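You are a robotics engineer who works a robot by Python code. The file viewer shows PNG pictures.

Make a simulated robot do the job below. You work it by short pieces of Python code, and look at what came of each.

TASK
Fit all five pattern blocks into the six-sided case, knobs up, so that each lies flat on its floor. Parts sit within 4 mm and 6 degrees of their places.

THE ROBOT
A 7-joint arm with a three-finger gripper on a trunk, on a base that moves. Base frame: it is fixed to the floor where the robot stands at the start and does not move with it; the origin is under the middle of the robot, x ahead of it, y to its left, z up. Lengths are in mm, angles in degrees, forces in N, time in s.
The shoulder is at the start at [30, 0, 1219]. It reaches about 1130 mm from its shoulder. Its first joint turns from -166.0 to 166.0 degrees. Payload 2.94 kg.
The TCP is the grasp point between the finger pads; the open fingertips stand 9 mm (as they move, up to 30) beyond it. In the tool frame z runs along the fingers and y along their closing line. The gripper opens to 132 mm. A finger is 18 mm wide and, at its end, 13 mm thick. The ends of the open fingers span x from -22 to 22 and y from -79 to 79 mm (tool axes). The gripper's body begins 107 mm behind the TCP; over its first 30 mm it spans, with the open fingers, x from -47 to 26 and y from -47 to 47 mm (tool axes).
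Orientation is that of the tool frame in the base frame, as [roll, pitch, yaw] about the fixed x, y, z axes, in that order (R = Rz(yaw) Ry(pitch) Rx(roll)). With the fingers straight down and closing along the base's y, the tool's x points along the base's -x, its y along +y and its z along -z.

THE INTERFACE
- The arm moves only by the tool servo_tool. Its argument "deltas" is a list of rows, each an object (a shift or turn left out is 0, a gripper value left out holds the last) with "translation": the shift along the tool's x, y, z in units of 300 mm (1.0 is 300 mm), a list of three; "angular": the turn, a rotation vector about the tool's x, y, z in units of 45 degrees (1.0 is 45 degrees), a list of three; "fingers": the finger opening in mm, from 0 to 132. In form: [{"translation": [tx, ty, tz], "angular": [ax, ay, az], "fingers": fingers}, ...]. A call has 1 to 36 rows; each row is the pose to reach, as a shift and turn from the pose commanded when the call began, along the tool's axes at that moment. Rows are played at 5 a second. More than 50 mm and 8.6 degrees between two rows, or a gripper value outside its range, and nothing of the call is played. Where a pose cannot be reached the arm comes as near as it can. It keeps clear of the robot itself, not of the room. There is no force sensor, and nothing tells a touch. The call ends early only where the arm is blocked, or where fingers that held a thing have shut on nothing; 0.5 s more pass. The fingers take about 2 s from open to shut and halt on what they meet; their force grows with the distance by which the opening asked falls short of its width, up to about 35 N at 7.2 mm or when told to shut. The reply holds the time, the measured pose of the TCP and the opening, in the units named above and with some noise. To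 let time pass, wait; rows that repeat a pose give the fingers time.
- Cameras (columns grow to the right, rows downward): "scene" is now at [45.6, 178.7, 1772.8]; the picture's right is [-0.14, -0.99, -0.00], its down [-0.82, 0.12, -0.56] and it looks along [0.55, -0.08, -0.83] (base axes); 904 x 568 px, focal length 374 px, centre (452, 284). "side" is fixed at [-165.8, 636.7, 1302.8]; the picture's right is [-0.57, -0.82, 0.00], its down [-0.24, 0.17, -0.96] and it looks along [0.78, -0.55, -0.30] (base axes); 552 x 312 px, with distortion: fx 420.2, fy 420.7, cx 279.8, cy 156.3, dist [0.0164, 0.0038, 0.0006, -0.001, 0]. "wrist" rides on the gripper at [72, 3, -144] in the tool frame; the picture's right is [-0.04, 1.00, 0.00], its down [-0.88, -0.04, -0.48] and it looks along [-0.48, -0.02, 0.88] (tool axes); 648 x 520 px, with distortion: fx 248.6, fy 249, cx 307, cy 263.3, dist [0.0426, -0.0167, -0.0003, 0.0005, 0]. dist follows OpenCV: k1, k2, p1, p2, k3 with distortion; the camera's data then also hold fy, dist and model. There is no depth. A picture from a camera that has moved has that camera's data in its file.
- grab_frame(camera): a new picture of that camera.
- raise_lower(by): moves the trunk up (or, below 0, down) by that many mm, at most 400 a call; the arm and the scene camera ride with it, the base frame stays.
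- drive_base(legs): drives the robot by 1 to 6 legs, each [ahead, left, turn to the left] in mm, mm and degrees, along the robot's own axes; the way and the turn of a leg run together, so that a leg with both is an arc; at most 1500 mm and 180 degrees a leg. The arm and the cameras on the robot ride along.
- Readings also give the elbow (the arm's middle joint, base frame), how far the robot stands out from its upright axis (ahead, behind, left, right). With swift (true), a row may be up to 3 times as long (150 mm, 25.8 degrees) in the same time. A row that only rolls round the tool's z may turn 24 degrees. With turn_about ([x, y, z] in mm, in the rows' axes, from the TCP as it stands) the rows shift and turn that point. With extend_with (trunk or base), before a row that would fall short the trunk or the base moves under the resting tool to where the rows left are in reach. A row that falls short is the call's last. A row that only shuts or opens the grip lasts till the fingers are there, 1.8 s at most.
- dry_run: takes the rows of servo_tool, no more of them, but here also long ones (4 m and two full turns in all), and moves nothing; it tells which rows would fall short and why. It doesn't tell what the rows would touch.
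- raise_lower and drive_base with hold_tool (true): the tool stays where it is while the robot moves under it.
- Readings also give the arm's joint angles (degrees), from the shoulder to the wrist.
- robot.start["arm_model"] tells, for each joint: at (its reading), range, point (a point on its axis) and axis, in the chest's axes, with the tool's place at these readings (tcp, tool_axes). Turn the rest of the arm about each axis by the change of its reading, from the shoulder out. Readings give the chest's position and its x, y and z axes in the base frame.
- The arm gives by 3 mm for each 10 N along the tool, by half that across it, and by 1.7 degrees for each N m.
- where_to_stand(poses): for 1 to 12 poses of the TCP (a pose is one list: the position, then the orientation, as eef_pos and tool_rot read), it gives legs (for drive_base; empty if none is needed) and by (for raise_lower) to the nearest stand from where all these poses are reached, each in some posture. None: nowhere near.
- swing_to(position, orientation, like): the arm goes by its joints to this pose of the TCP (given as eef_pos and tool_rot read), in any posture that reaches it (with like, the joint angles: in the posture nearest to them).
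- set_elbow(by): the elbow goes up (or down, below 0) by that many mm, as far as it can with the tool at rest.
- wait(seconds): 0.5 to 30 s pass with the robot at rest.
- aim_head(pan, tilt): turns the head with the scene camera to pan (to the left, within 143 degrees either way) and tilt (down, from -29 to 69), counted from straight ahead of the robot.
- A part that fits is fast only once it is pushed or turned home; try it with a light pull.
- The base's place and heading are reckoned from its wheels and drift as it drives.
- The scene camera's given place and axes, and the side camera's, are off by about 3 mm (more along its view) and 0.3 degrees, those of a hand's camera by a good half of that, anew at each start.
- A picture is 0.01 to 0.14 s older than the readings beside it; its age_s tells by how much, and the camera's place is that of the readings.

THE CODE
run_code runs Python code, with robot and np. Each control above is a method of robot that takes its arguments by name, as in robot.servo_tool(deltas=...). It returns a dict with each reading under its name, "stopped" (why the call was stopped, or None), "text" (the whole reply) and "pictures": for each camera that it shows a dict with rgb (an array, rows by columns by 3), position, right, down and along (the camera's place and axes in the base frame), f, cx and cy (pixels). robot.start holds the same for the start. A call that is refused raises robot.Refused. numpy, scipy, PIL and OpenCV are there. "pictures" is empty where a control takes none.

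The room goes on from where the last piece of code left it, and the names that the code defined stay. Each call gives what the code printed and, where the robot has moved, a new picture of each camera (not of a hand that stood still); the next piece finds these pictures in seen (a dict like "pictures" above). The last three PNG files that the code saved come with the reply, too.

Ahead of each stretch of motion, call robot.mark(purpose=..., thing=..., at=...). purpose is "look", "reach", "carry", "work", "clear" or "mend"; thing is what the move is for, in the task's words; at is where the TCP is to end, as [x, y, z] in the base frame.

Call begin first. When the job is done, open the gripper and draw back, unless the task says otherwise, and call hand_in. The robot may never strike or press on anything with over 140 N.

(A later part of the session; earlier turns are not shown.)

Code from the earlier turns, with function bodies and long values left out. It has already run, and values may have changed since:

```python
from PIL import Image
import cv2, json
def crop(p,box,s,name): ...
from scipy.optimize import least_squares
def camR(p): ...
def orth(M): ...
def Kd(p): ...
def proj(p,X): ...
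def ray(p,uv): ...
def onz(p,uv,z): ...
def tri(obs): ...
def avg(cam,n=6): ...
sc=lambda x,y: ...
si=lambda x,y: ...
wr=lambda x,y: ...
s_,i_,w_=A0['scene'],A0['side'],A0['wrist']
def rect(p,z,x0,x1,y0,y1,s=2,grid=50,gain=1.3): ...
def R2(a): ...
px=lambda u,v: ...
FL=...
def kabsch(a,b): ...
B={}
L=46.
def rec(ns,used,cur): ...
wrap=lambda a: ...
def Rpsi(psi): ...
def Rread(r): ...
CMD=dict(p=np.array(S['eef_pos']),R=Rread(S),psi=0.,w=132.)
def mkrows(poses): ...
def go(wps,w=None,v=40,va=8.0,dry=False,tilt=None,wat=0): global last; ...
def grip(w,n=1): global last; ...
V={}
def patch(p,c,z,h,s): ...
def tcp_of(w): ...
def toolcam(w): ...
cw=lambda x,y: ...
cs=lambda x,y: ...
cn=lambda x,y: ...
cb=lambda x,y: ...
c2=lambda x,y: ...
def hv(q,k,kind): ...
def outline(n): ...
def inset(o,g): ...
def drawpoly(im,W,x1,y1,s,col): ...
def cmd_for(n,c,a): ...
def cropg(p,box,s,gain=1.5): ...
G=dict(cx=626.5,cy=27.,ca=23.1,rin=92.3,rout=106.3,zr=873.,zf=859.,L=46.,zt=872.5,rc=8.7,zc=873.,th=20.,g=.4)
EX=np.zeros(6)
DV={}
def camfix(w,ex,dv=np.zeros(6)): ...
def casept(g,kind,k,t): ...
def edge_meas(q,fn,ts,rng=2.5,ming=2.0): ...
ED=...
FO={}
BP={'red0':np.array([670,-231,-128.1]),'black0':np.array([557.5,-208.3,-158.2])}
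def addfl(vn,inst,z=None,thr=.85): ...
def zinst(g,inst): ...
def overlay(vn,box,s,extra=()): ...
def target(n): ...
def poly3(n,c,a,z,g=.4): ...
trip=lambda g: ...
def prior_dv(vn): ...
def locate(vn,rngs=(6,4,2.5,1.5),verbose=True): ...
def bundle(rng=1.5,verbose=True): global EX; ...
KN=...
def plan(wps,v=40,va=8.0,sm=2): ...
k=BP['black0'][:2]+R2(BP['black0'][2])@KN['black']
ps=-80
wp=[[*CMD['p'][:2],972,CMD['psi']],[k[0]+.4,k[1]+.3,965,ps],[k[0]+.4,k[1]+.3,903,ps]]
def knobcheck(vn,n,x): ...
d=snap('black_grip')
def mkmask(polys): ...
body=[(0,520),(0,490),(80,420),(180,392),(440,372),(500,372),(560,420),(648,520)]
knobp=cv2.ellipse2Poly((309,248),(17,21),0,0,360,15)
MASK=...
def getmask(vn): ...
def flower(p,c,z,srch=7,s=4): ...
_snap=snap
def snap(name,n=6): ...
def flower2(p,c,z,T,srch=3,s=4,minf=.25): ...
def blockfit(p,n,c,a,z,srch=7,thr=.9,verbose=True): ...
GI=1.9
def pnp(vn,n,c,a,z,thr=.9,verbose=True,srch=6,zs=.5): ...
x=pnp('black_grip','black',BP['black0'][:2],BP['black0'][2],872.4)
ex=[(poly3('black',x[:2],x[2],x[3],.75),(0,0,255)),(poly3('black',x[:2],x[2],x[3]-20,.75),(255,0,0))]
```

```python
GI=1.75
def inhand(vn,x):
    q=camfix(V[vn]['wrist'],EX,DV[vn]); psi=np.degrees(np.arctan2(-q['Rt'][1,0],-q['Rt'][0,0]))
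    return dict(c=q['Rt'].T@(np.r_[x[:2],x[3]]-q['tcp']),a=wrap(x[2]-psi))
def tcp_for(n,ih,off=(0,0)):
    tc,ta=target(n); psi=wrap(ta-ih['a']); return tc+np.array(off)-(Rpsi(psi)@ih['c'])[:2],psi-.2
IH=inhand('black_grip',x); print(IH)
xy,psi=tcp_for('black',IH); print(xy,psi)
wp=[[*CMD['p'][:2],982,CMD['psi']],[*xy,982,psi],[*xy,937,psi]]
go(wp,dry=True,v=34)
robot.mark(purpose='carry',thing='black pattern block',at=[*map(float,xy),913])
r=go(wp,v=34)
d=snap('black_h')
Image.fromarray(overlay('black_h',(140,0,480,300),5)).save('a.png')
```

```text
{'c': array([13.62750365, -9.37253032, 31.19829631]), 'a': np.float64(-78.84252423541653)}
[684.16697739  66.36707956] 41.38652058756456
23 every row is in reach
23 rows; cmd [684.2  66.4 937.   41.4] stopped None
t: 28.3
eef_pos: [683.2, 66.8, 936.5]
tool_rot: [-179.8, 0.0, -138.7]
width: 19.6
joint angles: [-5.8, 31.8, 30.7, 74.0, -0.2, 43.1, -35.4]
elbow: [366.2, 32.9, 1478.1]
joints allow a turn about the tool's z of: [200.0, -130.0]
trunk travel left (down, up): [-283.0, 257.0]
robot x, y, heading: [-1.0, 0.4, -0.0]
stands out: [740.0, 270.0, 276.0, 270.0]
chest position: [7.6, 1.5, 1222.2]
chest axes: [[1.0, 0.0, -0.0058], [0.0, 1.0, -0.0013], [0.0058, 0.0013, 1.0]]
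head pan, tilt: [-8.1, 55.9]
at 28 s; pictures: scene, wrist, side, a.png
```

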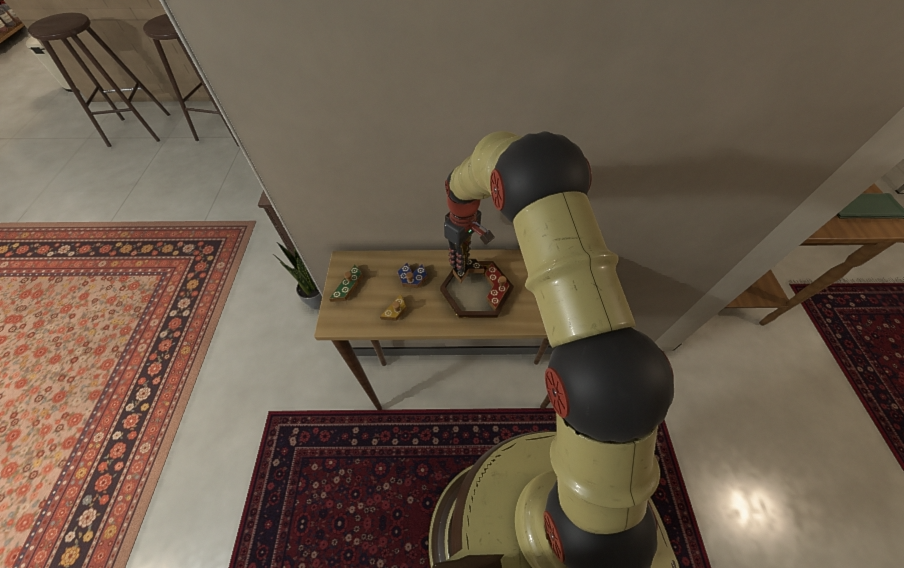

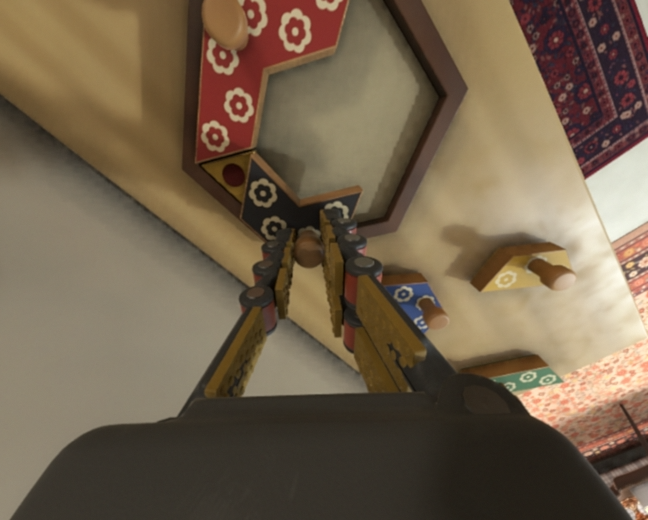

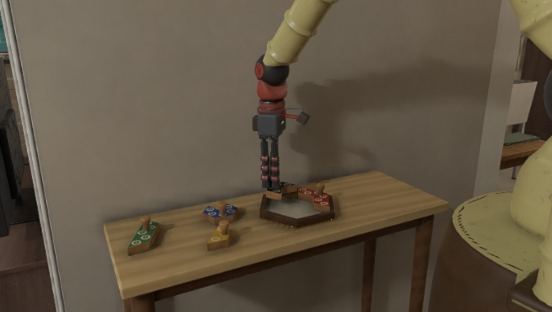

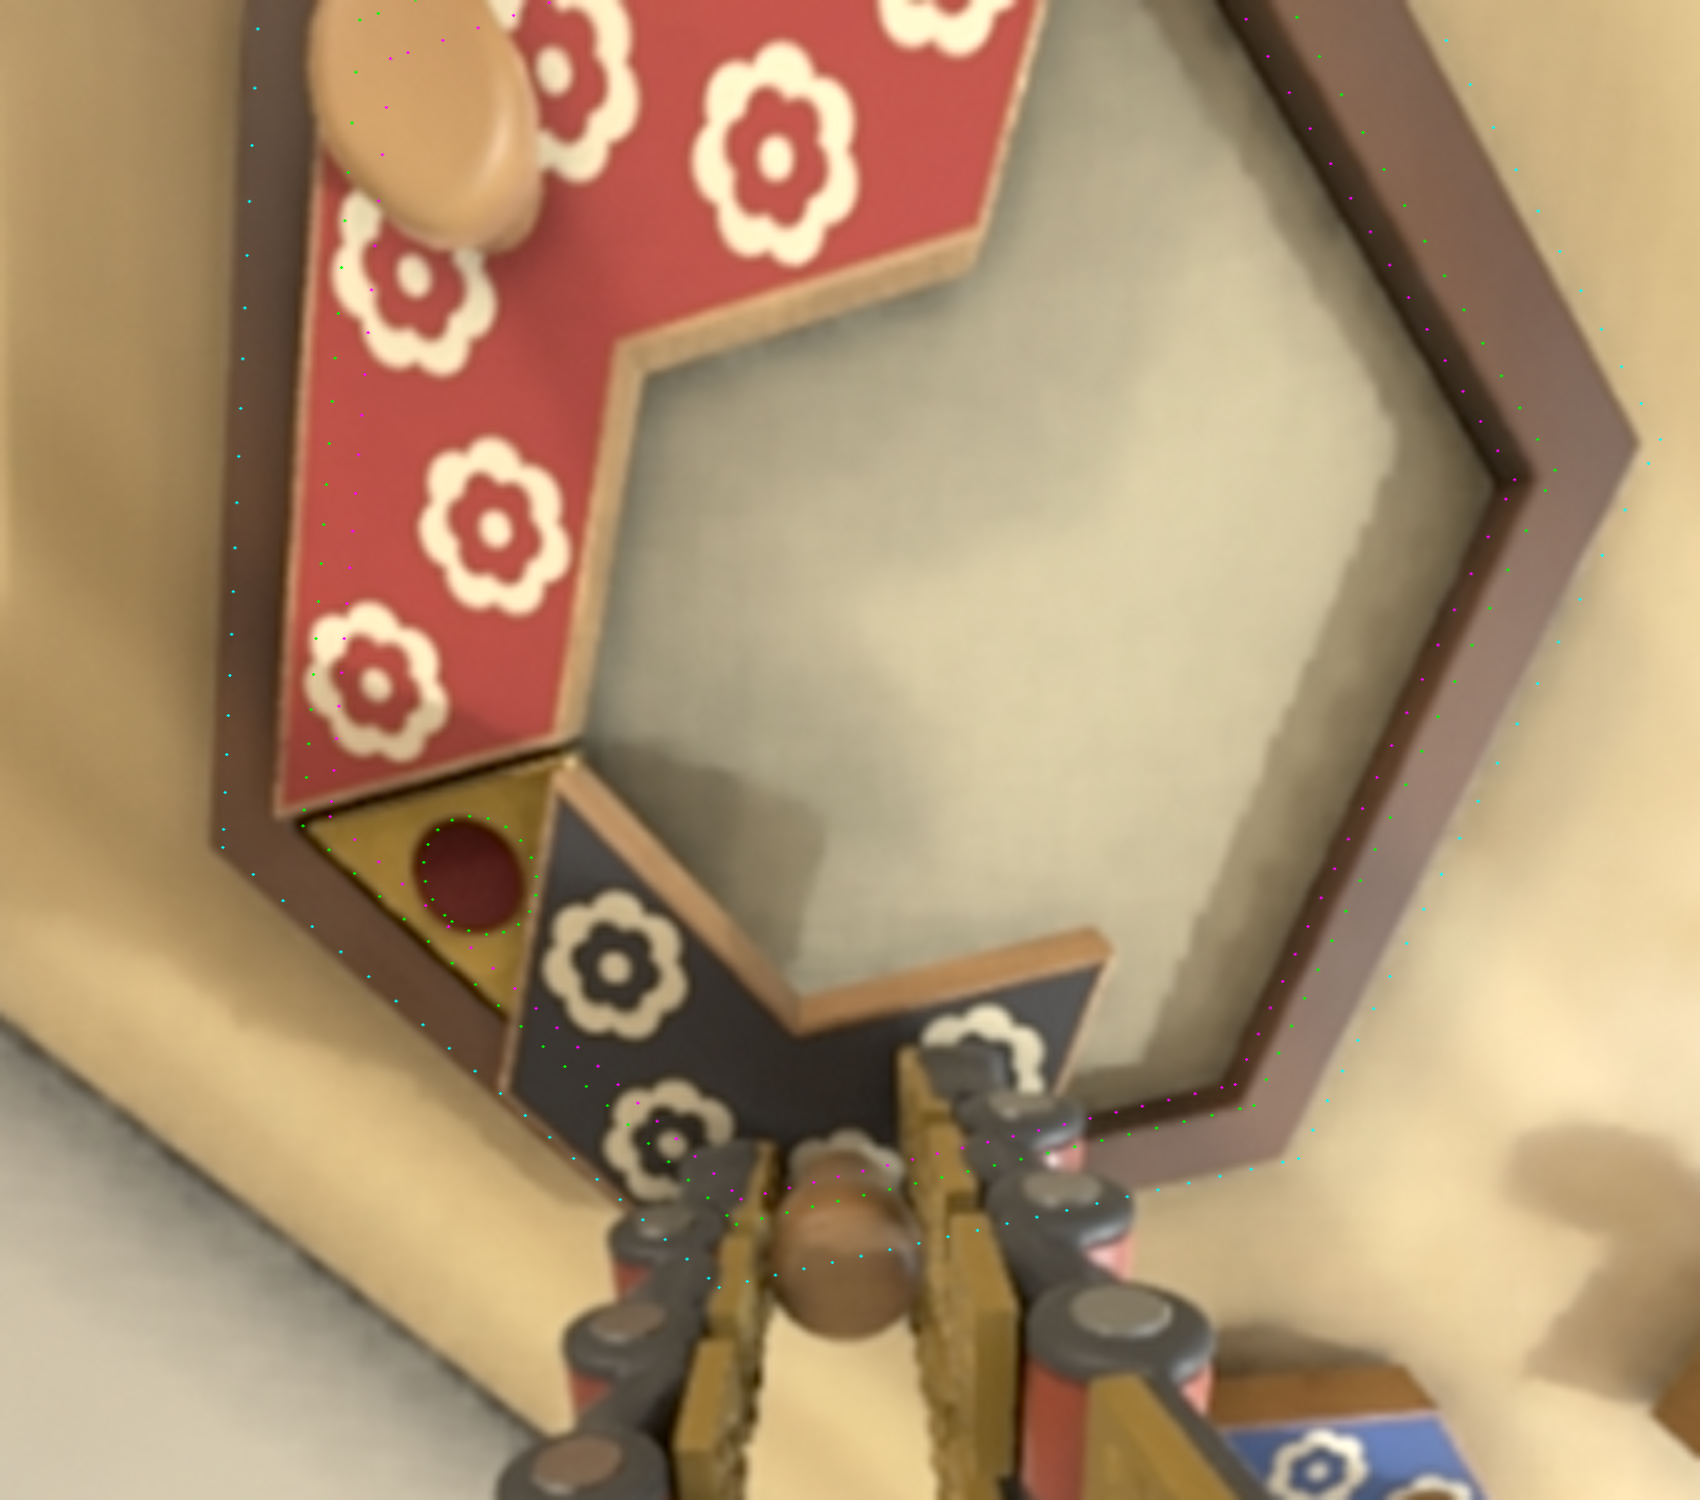

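```python
ED['black_h']=[('out',4,.15,.95),('out',5,.05,.45),('out',2,.05,.55),('in',2,.05,.6),('fl',2,.05,.6),('out',1,.05,.95),('in',1,.05,.95),('fl',1,.05,.95),('out',0,.78,.97),('in',0,.75,.97),('circ',0,0,.93)]
def addfl(vn,inst,thr=.95,srch=6):
    n=inst[:-1]; q=camfix(V[vn]['wrist'],EX,DV.get(vn,np.zeros(6)))
    o=blockfit(q,n,BP[inst][:2],BP[inst][2],zinst(G,inst),srch=srch,thr=thr)
    if o:
        kp=o['wt']>.7
        o['ok']=[i for i,k_ in zip(o['ok'],kp) if k_]; o['uv']=o['uv'][kp]
        if len(o['ok']): FO[vn,inst]=o
for v_ in('red_h3','red_h4','red_h5'): ED.pop(v_)
addfl('red_rel','red1'); addfl('black_h','red1'); addfl('black_pre','black0')
locate('black_h'); addfl('black_h','red1')
x=pnp('black_h','black',*target('black'),camfix(d['wrist'],EX,DV['black_h'])['tcp'][2]-31); print(target('black'))
bundle(2,False); bundle()
x=pnp('black_h','black',*target('black'),camfix(d['wrist'],EX,DV['black_h'])['tcp'][2]-31); print(target('black'),target('red'))
ex=[(poly3('black',x[:2],x[2],x[3],.75),(0,0,255)),(poly3('black',x[:2],x[2],x[3]-20,.75),(255,0,0)),(poly3('red',BP['red1'][:2],BP['red1'][2],G['zf']+G['th'],.75),(0,0,255)),(poly3('red',BP['red1'][:2],BP['red1'][2],G['zf'],.75),(255,0,0))]
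Image.fromarray(overlay('black_h',(170,0,480,260),5,ex)).save('a.png')
print(tcp_for('black',inhand('black_h',x)),cmd_for('black',x[:2],x[2]))
```

```text
red c [619.6  -26.11] a 142.67 s 46.08 err 0.03 [0.99 0.   0.   0.98 0.99 1.  ] [0.78 0.   0.   0.5  1.   1.  ]
red c [620.78 -27.31] a 142.51 s 46.14 err 0.00 [0.92 1.   0.84 0.82 0.99 0.  ] [1.   1.   1.   0.82 1.   0.  ]
black c [ 558.18 -208.54] a -158.17 s 45.80 err 0.08 [0.98 0.   0.97 1.  ] [0.47 0.   0.46 1.  ]
locate black_h [-1.22  1.54  0.93  0.53  0.05  0.04] [('out', 4, 0.01), ('out', 5, -0.05), ('out', 2, -0.3), ('in', 2, -0.09), ('fl', 2, 0.43), ('out', 1, 0.44), ('in', 1, -0.51), ('fl', 1, 0.28), ('out', 0, -0.11), ('in', 0, -0.11), ('circ', 0, 0.07)]
red c [619.53 -26.03] a 142.63 s 46.17 err 0.00 [0.92 1.   0.84 0.82 0.99 0.  ] [1.   1.   1.   0.82 1.   0.  ]
black c [678.42  51.3 ] a -37.89 s 46.01 err 0.00 [0.   0.   0.98 1.  ] [0.   0.   0.65 1.  ]
black_h black [678.35  51.35 -37.68 906.05   1.83] res 0.1 [-0.04, -0.01, -0.05, 0.17, 0.2] tcp [682.41  67.28 937.25] dz 31.2
(array([680.19524742,  50.31159634]), np.float64(-37.25600364785197))
{'cx': 627.76, 'cy': 27.99, 'ca': 22.61, 'rin': 92.98, 'rout': 106.46, 'zr': 873.2, 'zf': 861.34, 'L': 45.99, 'zt': 872.57, 'rc': 8.82, 'zc': 873.67, 'th': 21.58, 'g': 0.4}
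EX [-0.7  -0.84 -0.   -0.09  0.09  0.09]
start dv [ 2.23  0.92 -0.13 -0.04 -0.01  0.04] tcp-cmd [-0.28  0.29 -0.18] [0.03 0.19 0.02]
red_above dv [ 0.93 -0.28 -0.72  0.03 -0.07 -0.01] tcp-cmd [ 0.46 -0.58  1.78] [-0.06 -0.08  0.12]
red_pre dv [ 0.35 -0.87 -1.28 -0.02 -0.   -0.01] tcp-cmd [-0.19 -0.69 -0.59] [0.08 0.02 0.14]
red_hover dv [ 0.76  0.16  0.74 -0.05  0.02 -0.04] tcp-cmd [-0.89  2.09 -1.9 ] [ 0.18 -0.15  0.22]
red_h2 dv [-0.25 -2.12 -0.1  -0.04  0.07 -0.07] tcp-cmd [-0.23  0.46 -0.37] [ 0.05 -0.15  0.38]
red_rel dv [ 1.64 -0.04  0.23 -0.09 -0.06 -0.02] tcp-cmd [-0.8   0.59  0.65] [-0.03 -0.   -0.09]
black_pre dv [ 1.04 -1.67 -0.23 -0.04  0.07  0.  ] tcp-cmd [-0.46  1.02 -0.67] [ 0.35 -0.12  0.2 ]
black_h dv [-0.34  0.91  0.9   0.37 -0.04 -0.01] tcp-cmd [-0.87  0.28  0.22] [ 0.05 -0.01 -0.01]
{'red0': array([ 671.23, -231.74, -128.25]), 'black0': array([ 559.17, -208.86, -158.31]), 'red1': array([620.06, -25.89, 142.49])}
[('red_hover', 'in', 5, 0.38), ('red_hover', 'fl', 1, 0.6), ('red_hover', 'in', 1, -0.43), ('red_above', 'in', 4, -0.7), ('red_above', 'fl', 0, -0.68), ('red_above', 'in', 2, -0.45), ('red_above', 'out', 2, -0.38), ('red_above', 'fl', 2, 0.85), ('red_pre', 'in', 3, 0.54), ('red_pre', 'in', 4, -0.86), ('red_pre', 'out', 4, 0.48), ('red_h2', 'in', 5, 0.41), ('red_h2', 'fl', 1, 0.86), ('red_rel', 'in', 5, 0.42), ('black_h', 'out', 1, 0.52), ('black_h', 'in', 1, -0.46)]
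[]
black c [679.12  51.2 ] a -38.02 s 46.01 err 0.00 [0.   0.   0.98 1.  ] [0.   0.   0.65 1.  ]
black_h black [679.02  51.2  -37.84 906.16   1.8 ] res 0.08 [-0.08, -0.02, -0.04, 0.16, 0.2] tcp [683.3   66.64 937.22] dz 31.06
(array([680.83478251,  50.0926003 ]), np.float64(-37.39122659423987)) (array([620.86036871, -25.21985317]), np.float64(142.60877340576013))
(array([684.99455573,  65.60218624]), np.float64(41.63279960175946)) (array([685.85662588,  65.30453347]), np.float64(41.83997858879964))
at 28 s; pictures: a.png
```

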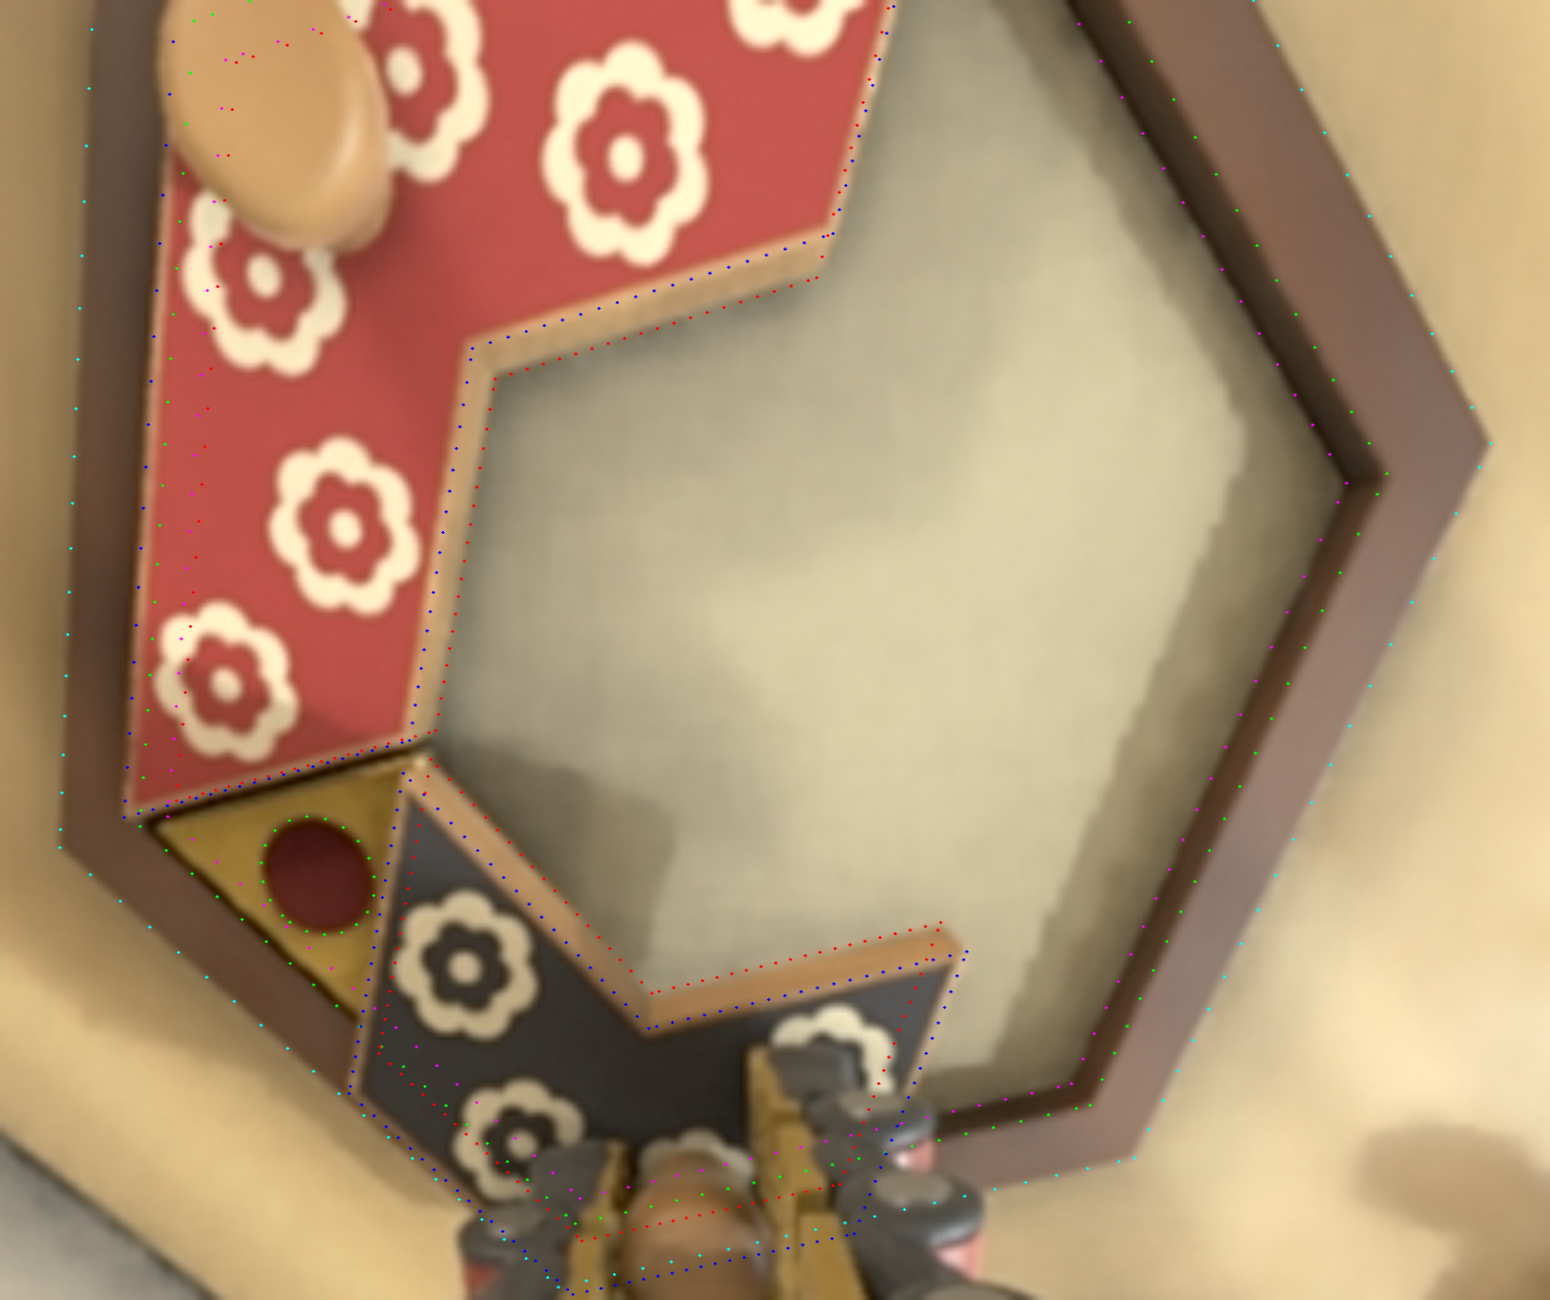

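```python
r=go([[684.0,65.3,929,41.8],[684.0,65.3,920,41.8],[685.8,65.5,913.8,41.8]],v=4)
d=snap('black_in'); ED['black_in']=[('out',4,.3,.95),('out',5,.05,.7),('out',2,.05,.45),('in',2,.05,.5),('fl',2,.05,.5),('out',1,.05,.95),('in',1,.05,.95),('fl',1,.05,.95),('out',0,.72,.97),('in',0,.7,.97),('circ',0,0,.93)]
addfl('black_in','red1'); locate('black_in')
x=pnp('black_in','black',*target('black'),camfix(d['wrist'],EX,DV['black_in'])['tcp'][2]-31.06); print(target('black'))
ex=[(poly3('black',x[:2],x[2],x[3],.75),(0,0,255)),(poly3('black',x[:2],x[2],x[3]-20,.75),(255,0,0))]
Image.fromarray(overlay('black_in',(160,0,500,270),4,ex)).save('a.png'); crop(d['side'],(250,150,350,235),10,'b.png')
```

```text
8 rows; cmd [685.8  65.5 913.8  41.8] stopped None
t: 30.1
eef_pos: [687.6, 67.6, 913.7]
tool_rot: [179.8, 0.1, -138.2]
width: 19.6
joint angles: [-5.7, 34.1, 31.1, 72.8, 0.3, 41.7, -36.3]
elbow: [372.6, 32.3, 1461.6]
joints allow a turn about the tool's z of: [200.0, -130.0]
trunk travel left (down, up): [-283.0, 257.0]
robot x, y, heading: [-1.0, 0.4, -0.0]
stands out: [743.0, 270.0, 276.0, 270.0]
chest position: [7.8, 1.6, 1222.2]
chest axes: [[1.0, 0.0, -0.006], [0.0, 1.0, -0.0014], [0.006, 0.0014, 1.0]]
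head pan, tilt: [-8.1, 55.9]
red c [620.77 -24.74] a 142.40 s 45.71 err 0.02 [1.   1.   0.83 0.81 0.99 0.  ] [1.   1.   1.   0.32 0.77 0.  ]
locate black_in [-0.31 -0.79  1.22  0.05  0.05  0.08] [('out', 4, 0.05), ('out', 5, 0.03), ('out', 2, -0.26), ('in', 2, 0.18), ('fl', 2, 0.27), ('out', 1, 0.47), ('in', 1, -0.52), ('fl', 1, 0.02), ('out', 0, 0.0), ('in', 0, -0.13), ('circ', 0, 0.06)]
black c [681.51  50.31] a -37.33 s 46.12 err 0.04 [0.98 0.   0.98 1.  ] [0.26 0.   0.65 1.  ]
black_in black [681.46  50.28 -37.29 883.63   1.86] res 0.08 [-0.07, -0.06, -0.05, 0.1, 0.27] tcp [685.64  65.73 914.66] dz 31.03
(array([680.83478251,  50.0926003 ]), np.float64(-37.39122659423987))
at 30 s; pictures: scene, wrist, side, a.png, b.png
```

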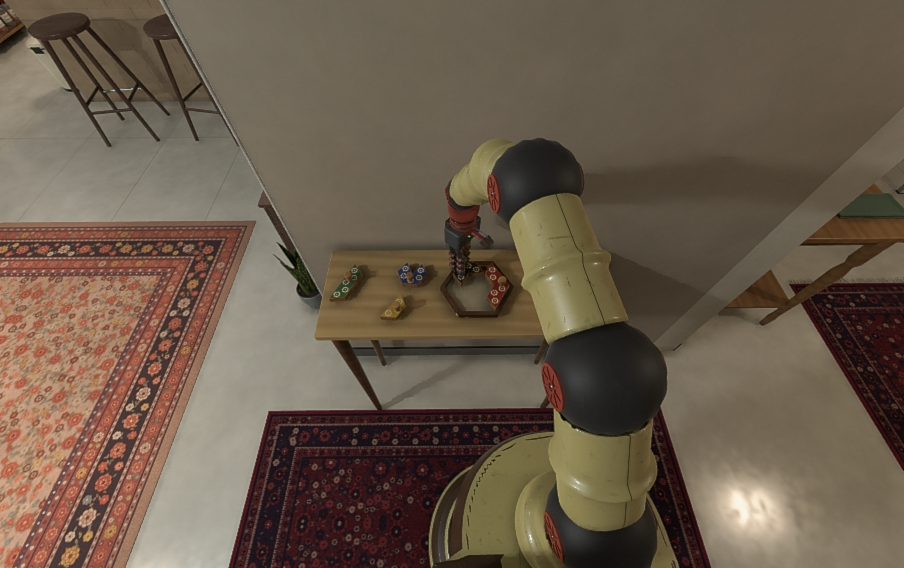

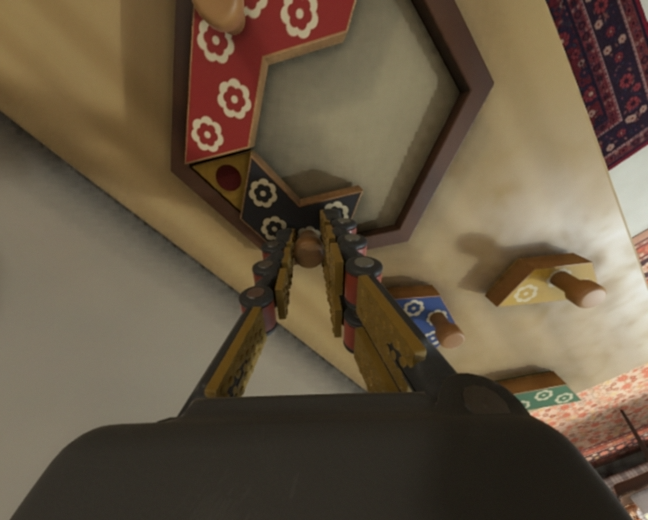

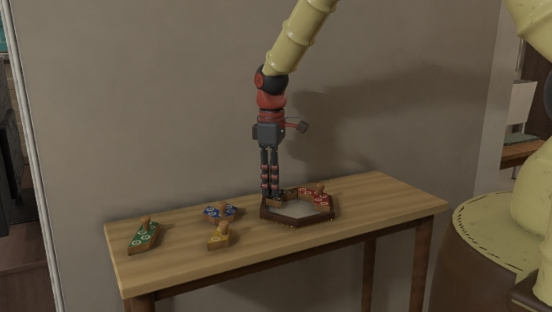

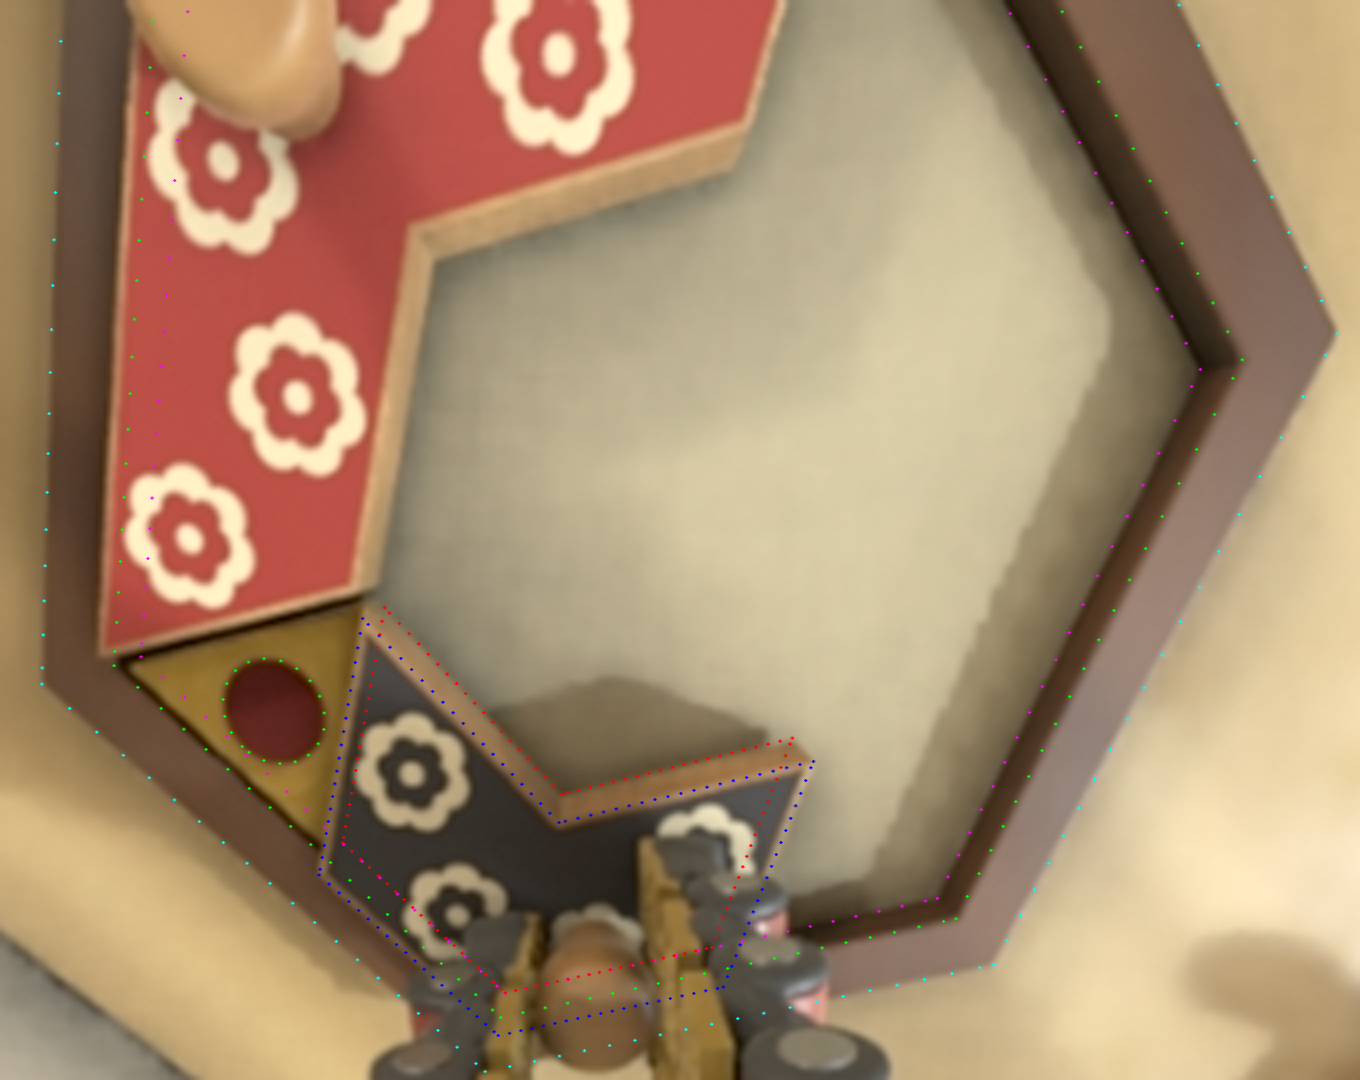

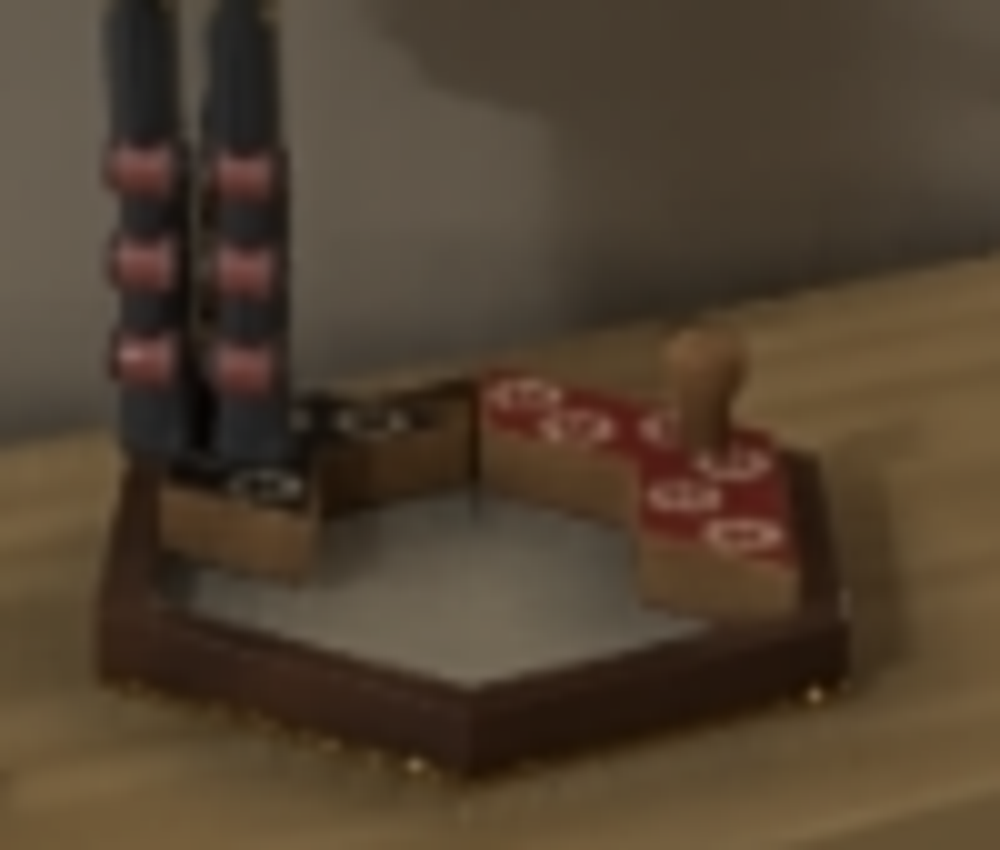

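```python
robot.mark(purpose='clear',thing='black pattern block',at=[686,66,970])
grip(38)
d=snap('black_rel'); ED['black_rel']=ED.pop('black_in'); FO.pop(('black_in','red1'))
addfl('black_rel','red1'); locate('black_rel')
x=pnp('black_rel','black',*target('black'),G['zf']+G['th']); BP['black1']=x[:3].copy()
for n in('blue','green','yellow'):
    f=onz(s_,proj(s_,np.c_[np.array(FL[n]),np.full(len(FL[n]),868)]),872.5)[:,:2]
    BP[n+'0']=np.r_[f.mean(0)+[-1.3,.7],B[n]['a']-.15]; print(n,BP[n+'0'],BP[n+'0'][:2]+R2(BP[n+'0'][2])@KN[n])
k=BP['blue0'][:2]+R2(BP['blue0'][2])@KN['blue']
robot.mark(purpose='reach',thing='blue pattern block',at=[float(k[0]),float(k[1]),903])
r=go([[*CMD['p'][:2],970,CMD['psi']],[*k,965,75],[*k,940,75]])
d=snap('blue_above'); d['wrist']['mask']=MASK[38]
x=pnp('blue_above','blue',BP['blue0'][:2],BP['blue0'][2],G['zt']); k=knobcheck('blue_above','blue',x)
ex=[(poly3('blue',x[:2],x[2],x[3],.75),(0,255,0)),(np.c_[k+10.5*np.array([[np.cos(a),np.sin(a)] for a in np.arange(0,6.28,.785)]),np.full(8,900)],(255,0,0))]
Image.fromarray(overlay('blue_above',(200,120,420,300),6,ex)).save('a.png')
```

```text
stopped None [687.6, 67.8, 914.0] [179.8, 0.0, -138.2] 38.4
red c [620.52 -25.43] a 142.42 s 45.68 err 0.03 [0.99 1.   0.84 0.79 0.99 0.  ] [1.   1.   1.   0.3  0.74 0.  ]
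locate black_rel [ 0.   -0.11  1.    0.03  0.06  0.06] [('out', 4, 0.07), ('out', 5, 0.01), ('out', 2, -0.24), ('in', 2, 0.1), ('fl', 2, 0.26), ('out', 1, 0.47), ('in', 1, -0.62), ('fl', 1, 0.01), ('out', 0, -0.15), ('in', 0, -0.08), ('circ', 0, -0.01)]
black c [681.18  50.62] a -37.26 s 45.90 err 0.00 [0.84 0.   0.98 1.  ] [0.47 0.   0.5  1.  ]
black_rel black [681.19  50.68 -37.23 882.68   1.84] res 0.04 [0.03, -0.03, -0.07, 0.01, 0.19, 0.06] tcp [685.91  66.5  914.82] dz 32.14
blue [696.44038462 210.44482759 133.17997463] [676.10285312 216.59284726]
green [693.15679708 398.00732759 147.44140938] [702.134847   390.69925308]
yellow [589.80670866 265.43662688 135.78676063] [583.63344593 259.09145567]
11 rows; cmd [676.1 216.6 940.   75. ] stopped None
t: 33.7
eef_pos: [675.5, 218.3, 937.8]
tool_rot: [180.0, -0.1, -104.9]
width: 38.4
joint angles: [-18.6, 35.1, 28.8, 70.1, -0.1, 45.7, -56.6]
elbow: [361.2, 112.8, 1462.9]
joints allow a turn about the tool's z of: [220.0, -110.0]
trunk travel left (down, up): [-283.0, 257.0]
robot x, y, heading: [-1.0, 0.4, -0.0]
stands out: [738.0, 270.0, 278.0, 270.0]
chest position: [7.2, 3.7, 1223.2]
chest axes: [[1.0, 0.0001, -0.0057], [-0.0001, 1.0, -0.0026], [0.0057, 0.0026, 1.0]]
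head pan, tilt: [-8.1, 55.9]
blue few [0.   0.   0.   0.71 1.  ]
Traceback (most recent call last):
  File "code28", line 14, in <module>
    x=pnp('blue_above','blue',BP['blue0'][:2],BP['blue0'][2],G['zt']); k=knobcheck('blue_above','blue',x)
  File "code24", line 37, in pnp
    mm=B[n]['T'].mean(1)[o['ok']]*G['L']; x=np.array([*o['c'],o['a'],z,GI]); M=[]
                         ~^^^^^^
TypeError: 'NoneType' object is not subscriptable
at 34 s; pictures: scene, wrist, side
```

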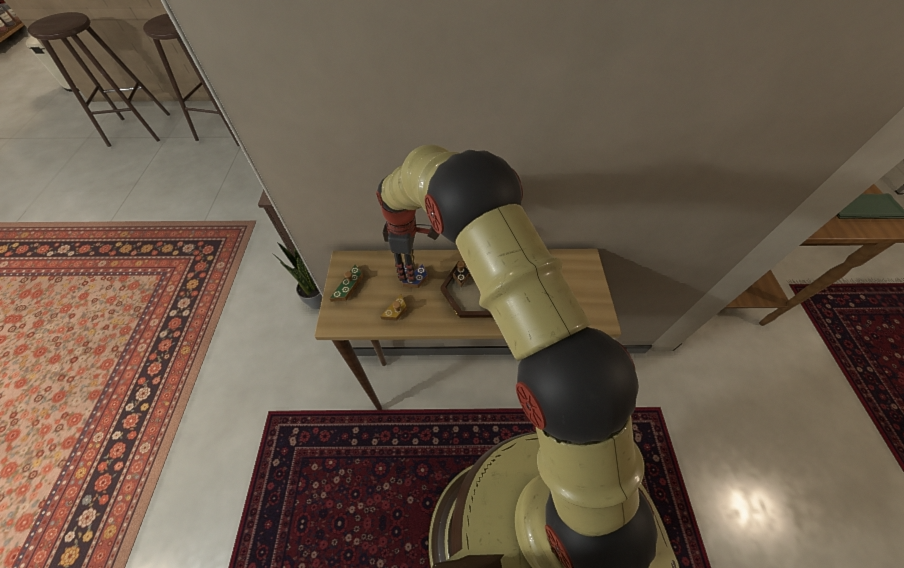

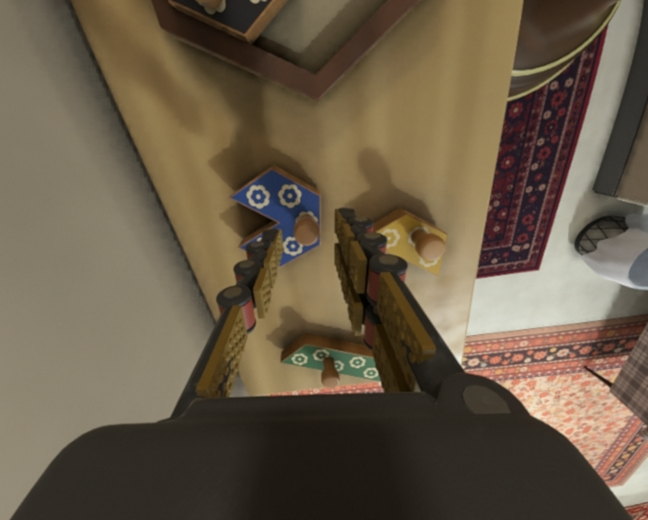

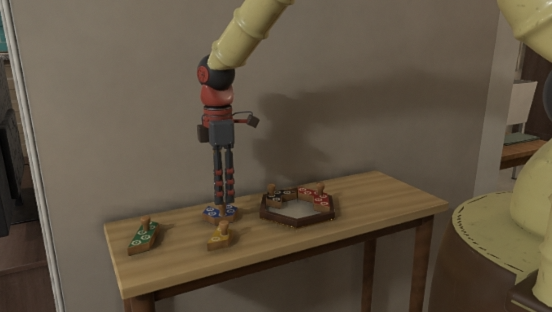

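```python
q=camfix(d['wrist'],EX,DV['blue_above'])
im=rect(q,G['zt'],540,760,150,330,6,gain=1.6)
for n in('blue','yellow'): drawpoly(im,BP[n+'0'][:2]+B[n]['o']@R2(BP[n+'0'][2]).T,760,330,6,(0,255,0))
Image.fromarray(im).save('a.png')
pr=BP['blue0'][:2]+B['blue']['T'].mean(1)@R2(BP['blue0'][2]).T*46
print(pr,[flower(q,c_,G['zt']) for c_ in pr])
```

```text
[[720.8911512  227.08133403]
 [695.46923683 234.76635862]
 [676.10285312 216.59284726]
 [682.15838378 190.73431131]
 [707.58029815 183.04928671]] [(array([720.8911512 , 227.08133403]), 0), (array([696.23901148, 228.06843617]), 0.13580483850929365), (array([676.05038507, 217.04957327]), 0.39495109214925234), (array([683.06570903, 191.88913634]), 0.8506408008028992), (array([708.78558085, 184.77017774]), 0.8670671205846165)]
at 34 s; pictures: a.png
```

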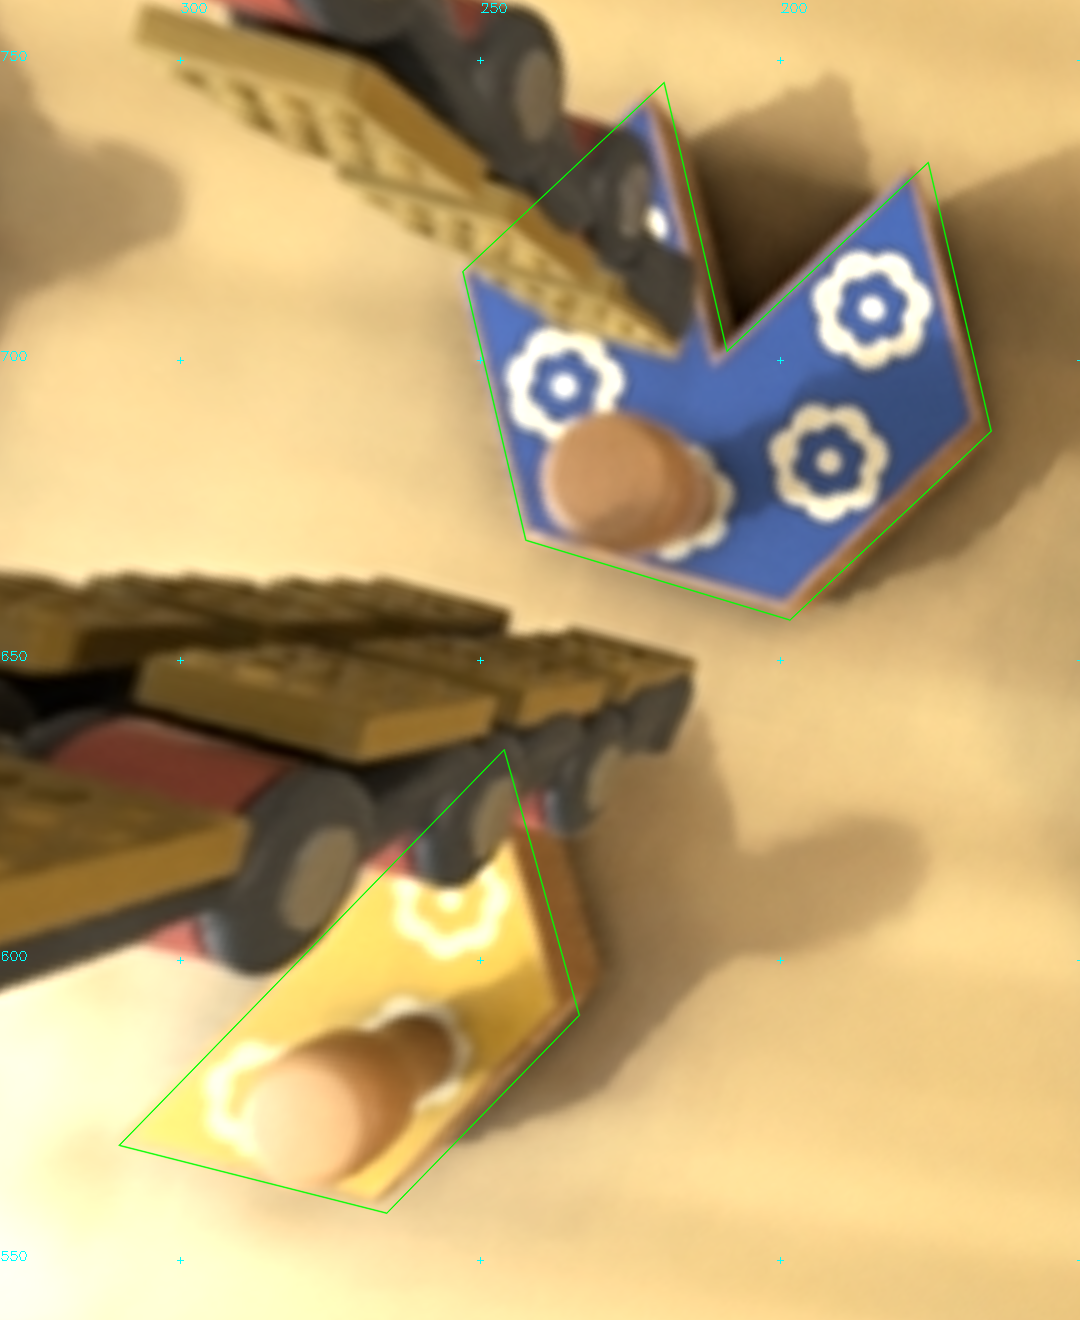

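```python
FEAT={'n':'red'}
def feat(I):
    n=FEAT['n']
    if n=='blue': return I[...,0]/(I[...,2]+I[...,0]+10)*255
    if n=='green': return I[...,0]/(I[...,1]+I[...,0]+10)*255
    if n=='yellow': return I[...,2]/(I[...,2]+I[...,0]+10)*255
    return I[...,1]*.3+I[...,2]*.7
def mcorr(p,c,z,T,M,srch,s,minf):
    I=feat(patch(p,c,z,11+srch,s)); I=I-I.mean()
    mk=p.get('mask'); mk=np.ones(p['rgb'].shape[:2],np.float32) if mk is None else mk
    Wt=(patch(dict(p,rgb=mk),c,z,11+srch,s)>.95).astype(np.float32)
    co=lambda a,b:cv2.matchTemplate(a.astype(np.float32),b.astype(np.float32),cv2.TM_CCORR).astype(float)
    n=co(Wt,M)+1e-6; si=co(Wt*I,M); sii=co(Wt*I*I,M); st=co(Wt,M*T); stt=co(Wt,M*T*T); sit=co(Wt*I,M*T)
    m=(sit-si*st/n)/np.sqrt(np.maximum((sii-si*si/n)*(stt-st*st/n),1e-6)); m[n<minf*M.sum()]=0
    i,j=np.unravel_index(m.argmax(),m.shape)
    if not(0<i<m.shape[0]-1 and 0<j<m.shape[1]-1) or min(m[i-1,j],m[i+1,j],m[i,j-1],m[i,j+1])<=0: return np.array(c),0,0
    di=.5*(m[i-1,j]-m[i+1,j])/(m[i-1,j]-2*m[i,j]+m[i+1,j]); dj=.5*(m[i,j-1]-m[i,j+1])/(m[i,j-1]-2*m[i,j]+m[i,j+1])
    return np.array(c)+(np.array([i+di,j+dj])/s-srch),float(m[i,j]),n[i,j]/M.sum()
g_=np.arange(-44,45)/4; RR=np.hypot(g_[:,None],g_[None,:])
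def flower(p,c,z,srch=7):
    sig=max(.6,.8*np.linalg.norm(np.r_[c,z]-p['position'])/p['f'])
    T=cv2.GaussianBlur((((RR>5.6)&(RR<9.6))|(RR<2.)).astype(np.float32),(0,0),sig*4)
    return mcorr(p,c,z,T,(RR<=11)*np.where(RR<3.8,4.,1.),srch,4,.45)
def blockfit(p,n,c,a,z,srch=7,thr=.9,verbose=True):
    FEAT['n']=n
    m=B[n]['T'].mean(1); pr=np.array(c)+m@R2(a).T*L
    res=[flower(p,q,z,srch) for q in pr]
    b=int(np.argmax([s_*v_ for q,s_,v_ in res]))
    if res[b][1]<.7:
        if verbose: print(n,'none',np.round([x[1] for x in res],2))
        return None
    T=feat(patch(p,res[b][0],z,11,4)); T=(T-T.mean())/T.std()
    res2=[mcorr(p,q+res[b][0]-pr[b],z,T,(RR<=10.7)*1.,4,4,.25) for q in pr]
    res=[r2 if r2[1]>thr else ((r1[0],.999,r1[2]) if r1[1]>.85 and r1[2]>.9 else r2) for r1,r2 in zip(res,res2)]
    ok=[i for i,x in enumerate(res) if x[1]>thr]
    f=np.array([res[i][0] for i in ok]); a2,s=kabsch(m[ok],f) if len(ok)>1 else (a,46.); c2=f.mean(0)-R2(a2)@m[ok].mean(0)*s
    e=np.abs(c2+m[ok]@R2(a2).T*s-f).max()
    if verbose: print(n,'c',np.round(c2,2),'a %.2f s %.2f err %.2f'%(a2,s,e),np.round([x[1] for x in res],3),np.round([x[2] for x in res],2))
    return dict(c=c2,a=a2,s=s,ok=ok,uv=proj(p,np.c_[f,np.full(len(f),z)]),wt=np.array([res[i][2] for i in ok]))
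ED['blue_above']=[('out',0,.05,.95),('out',1,.05,.7),('in',1,.05,.6),('fl',1,.05,.6),('in',0,.6,.95),('out',5,.88,.98)]
locate('blue_above')
x=pnp('blue_above','blue',BP['blue0'][:2],BP['blue0'][2],G['zt']); k=knobcheck('blue_above','blue',x); BP['blue0']=x[:3].copy()
assert np.linalg.norm(k-[676.8,217.6])<2.5
r=go([[k[0]+.5,k[1],903,75]],v=16)
d=snap('blue_pre')
x=pnp('blue_pre','blue',BP['blue0'][:2],BP['blue0'][2],G['zt']); k=knobcheck('blue_pre','blue',x)
```

```text
locate blue_above [ 0.17 -1.05  3.27  0.1  -0.03  0.12] [('out', 0, 0.09), ('out', 1, 0.03), ('in', 1, -0.85), ('fl', 1, 1.04), ('out', 5, 0.1)]
blue c [696.21 211.67] a 134.41 s 46.43 err 0.00 [0.    0.    0.    1.    0.987] [0. 0. 0. 1. 1.]
blue_above blue [695.96 211.27 134.47 873.58   1.75] res 0.11 [-0.2, -0.06, 0.06, 0.1] tcp [673.54 216.26 942.1 ] dz 68.52
knob [675.5 217. ] in tool [-1.31 -1.75 40.51]
8 rows; cmd [676. 217. 903.  75.] stopped None
t: 35.6
eef_pos: [675.2, 217.4, 902.4]
tool_rot: [180.0, -0.1, -104.9]
width: 38.4
joint angles: [-18.6, 38.0, 29.7, 68.9, -0.1, 43.0, -56.5]
elbow: [368.7, 114.4, 1442.8]
joints allow a turn about the tool's z of: [220.0, -110.0]
trunk travel left (down, up): [-283.0, 257.0]
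robot x, y, heading: [-1.0, 0.4, -0.0]
stands out: [738.0, 270.0, 278.0, 270.0]
chest position: [7.4, 3.6, 1223.2]
chest axes: [[1.0, 0.0, -0.0058], [0.0, 1.0, -0.0026], [0.0058, 0.0026, 1.0]]
head pan, tilt: [-8.1, 55.9]
blue c [696.99 211.3 ] a 134.22 s 45.87 err 0.01 [0.    0.946 0.    0.992 1.   ] [0.   0.53 0.   1.   1.  ]
blue_pre blue [697.05 211.43 134.27 872.24   1.7 ] res 0.04 [0.17, -0.68, 0.01, 0.11] tcp [675.08 217.04 902.5 ] dz 30.25
knob [676.6 217.2] in tool [-0.54 -1.42  2.25]
at 36 s; pictures: scene, wrist, side
```

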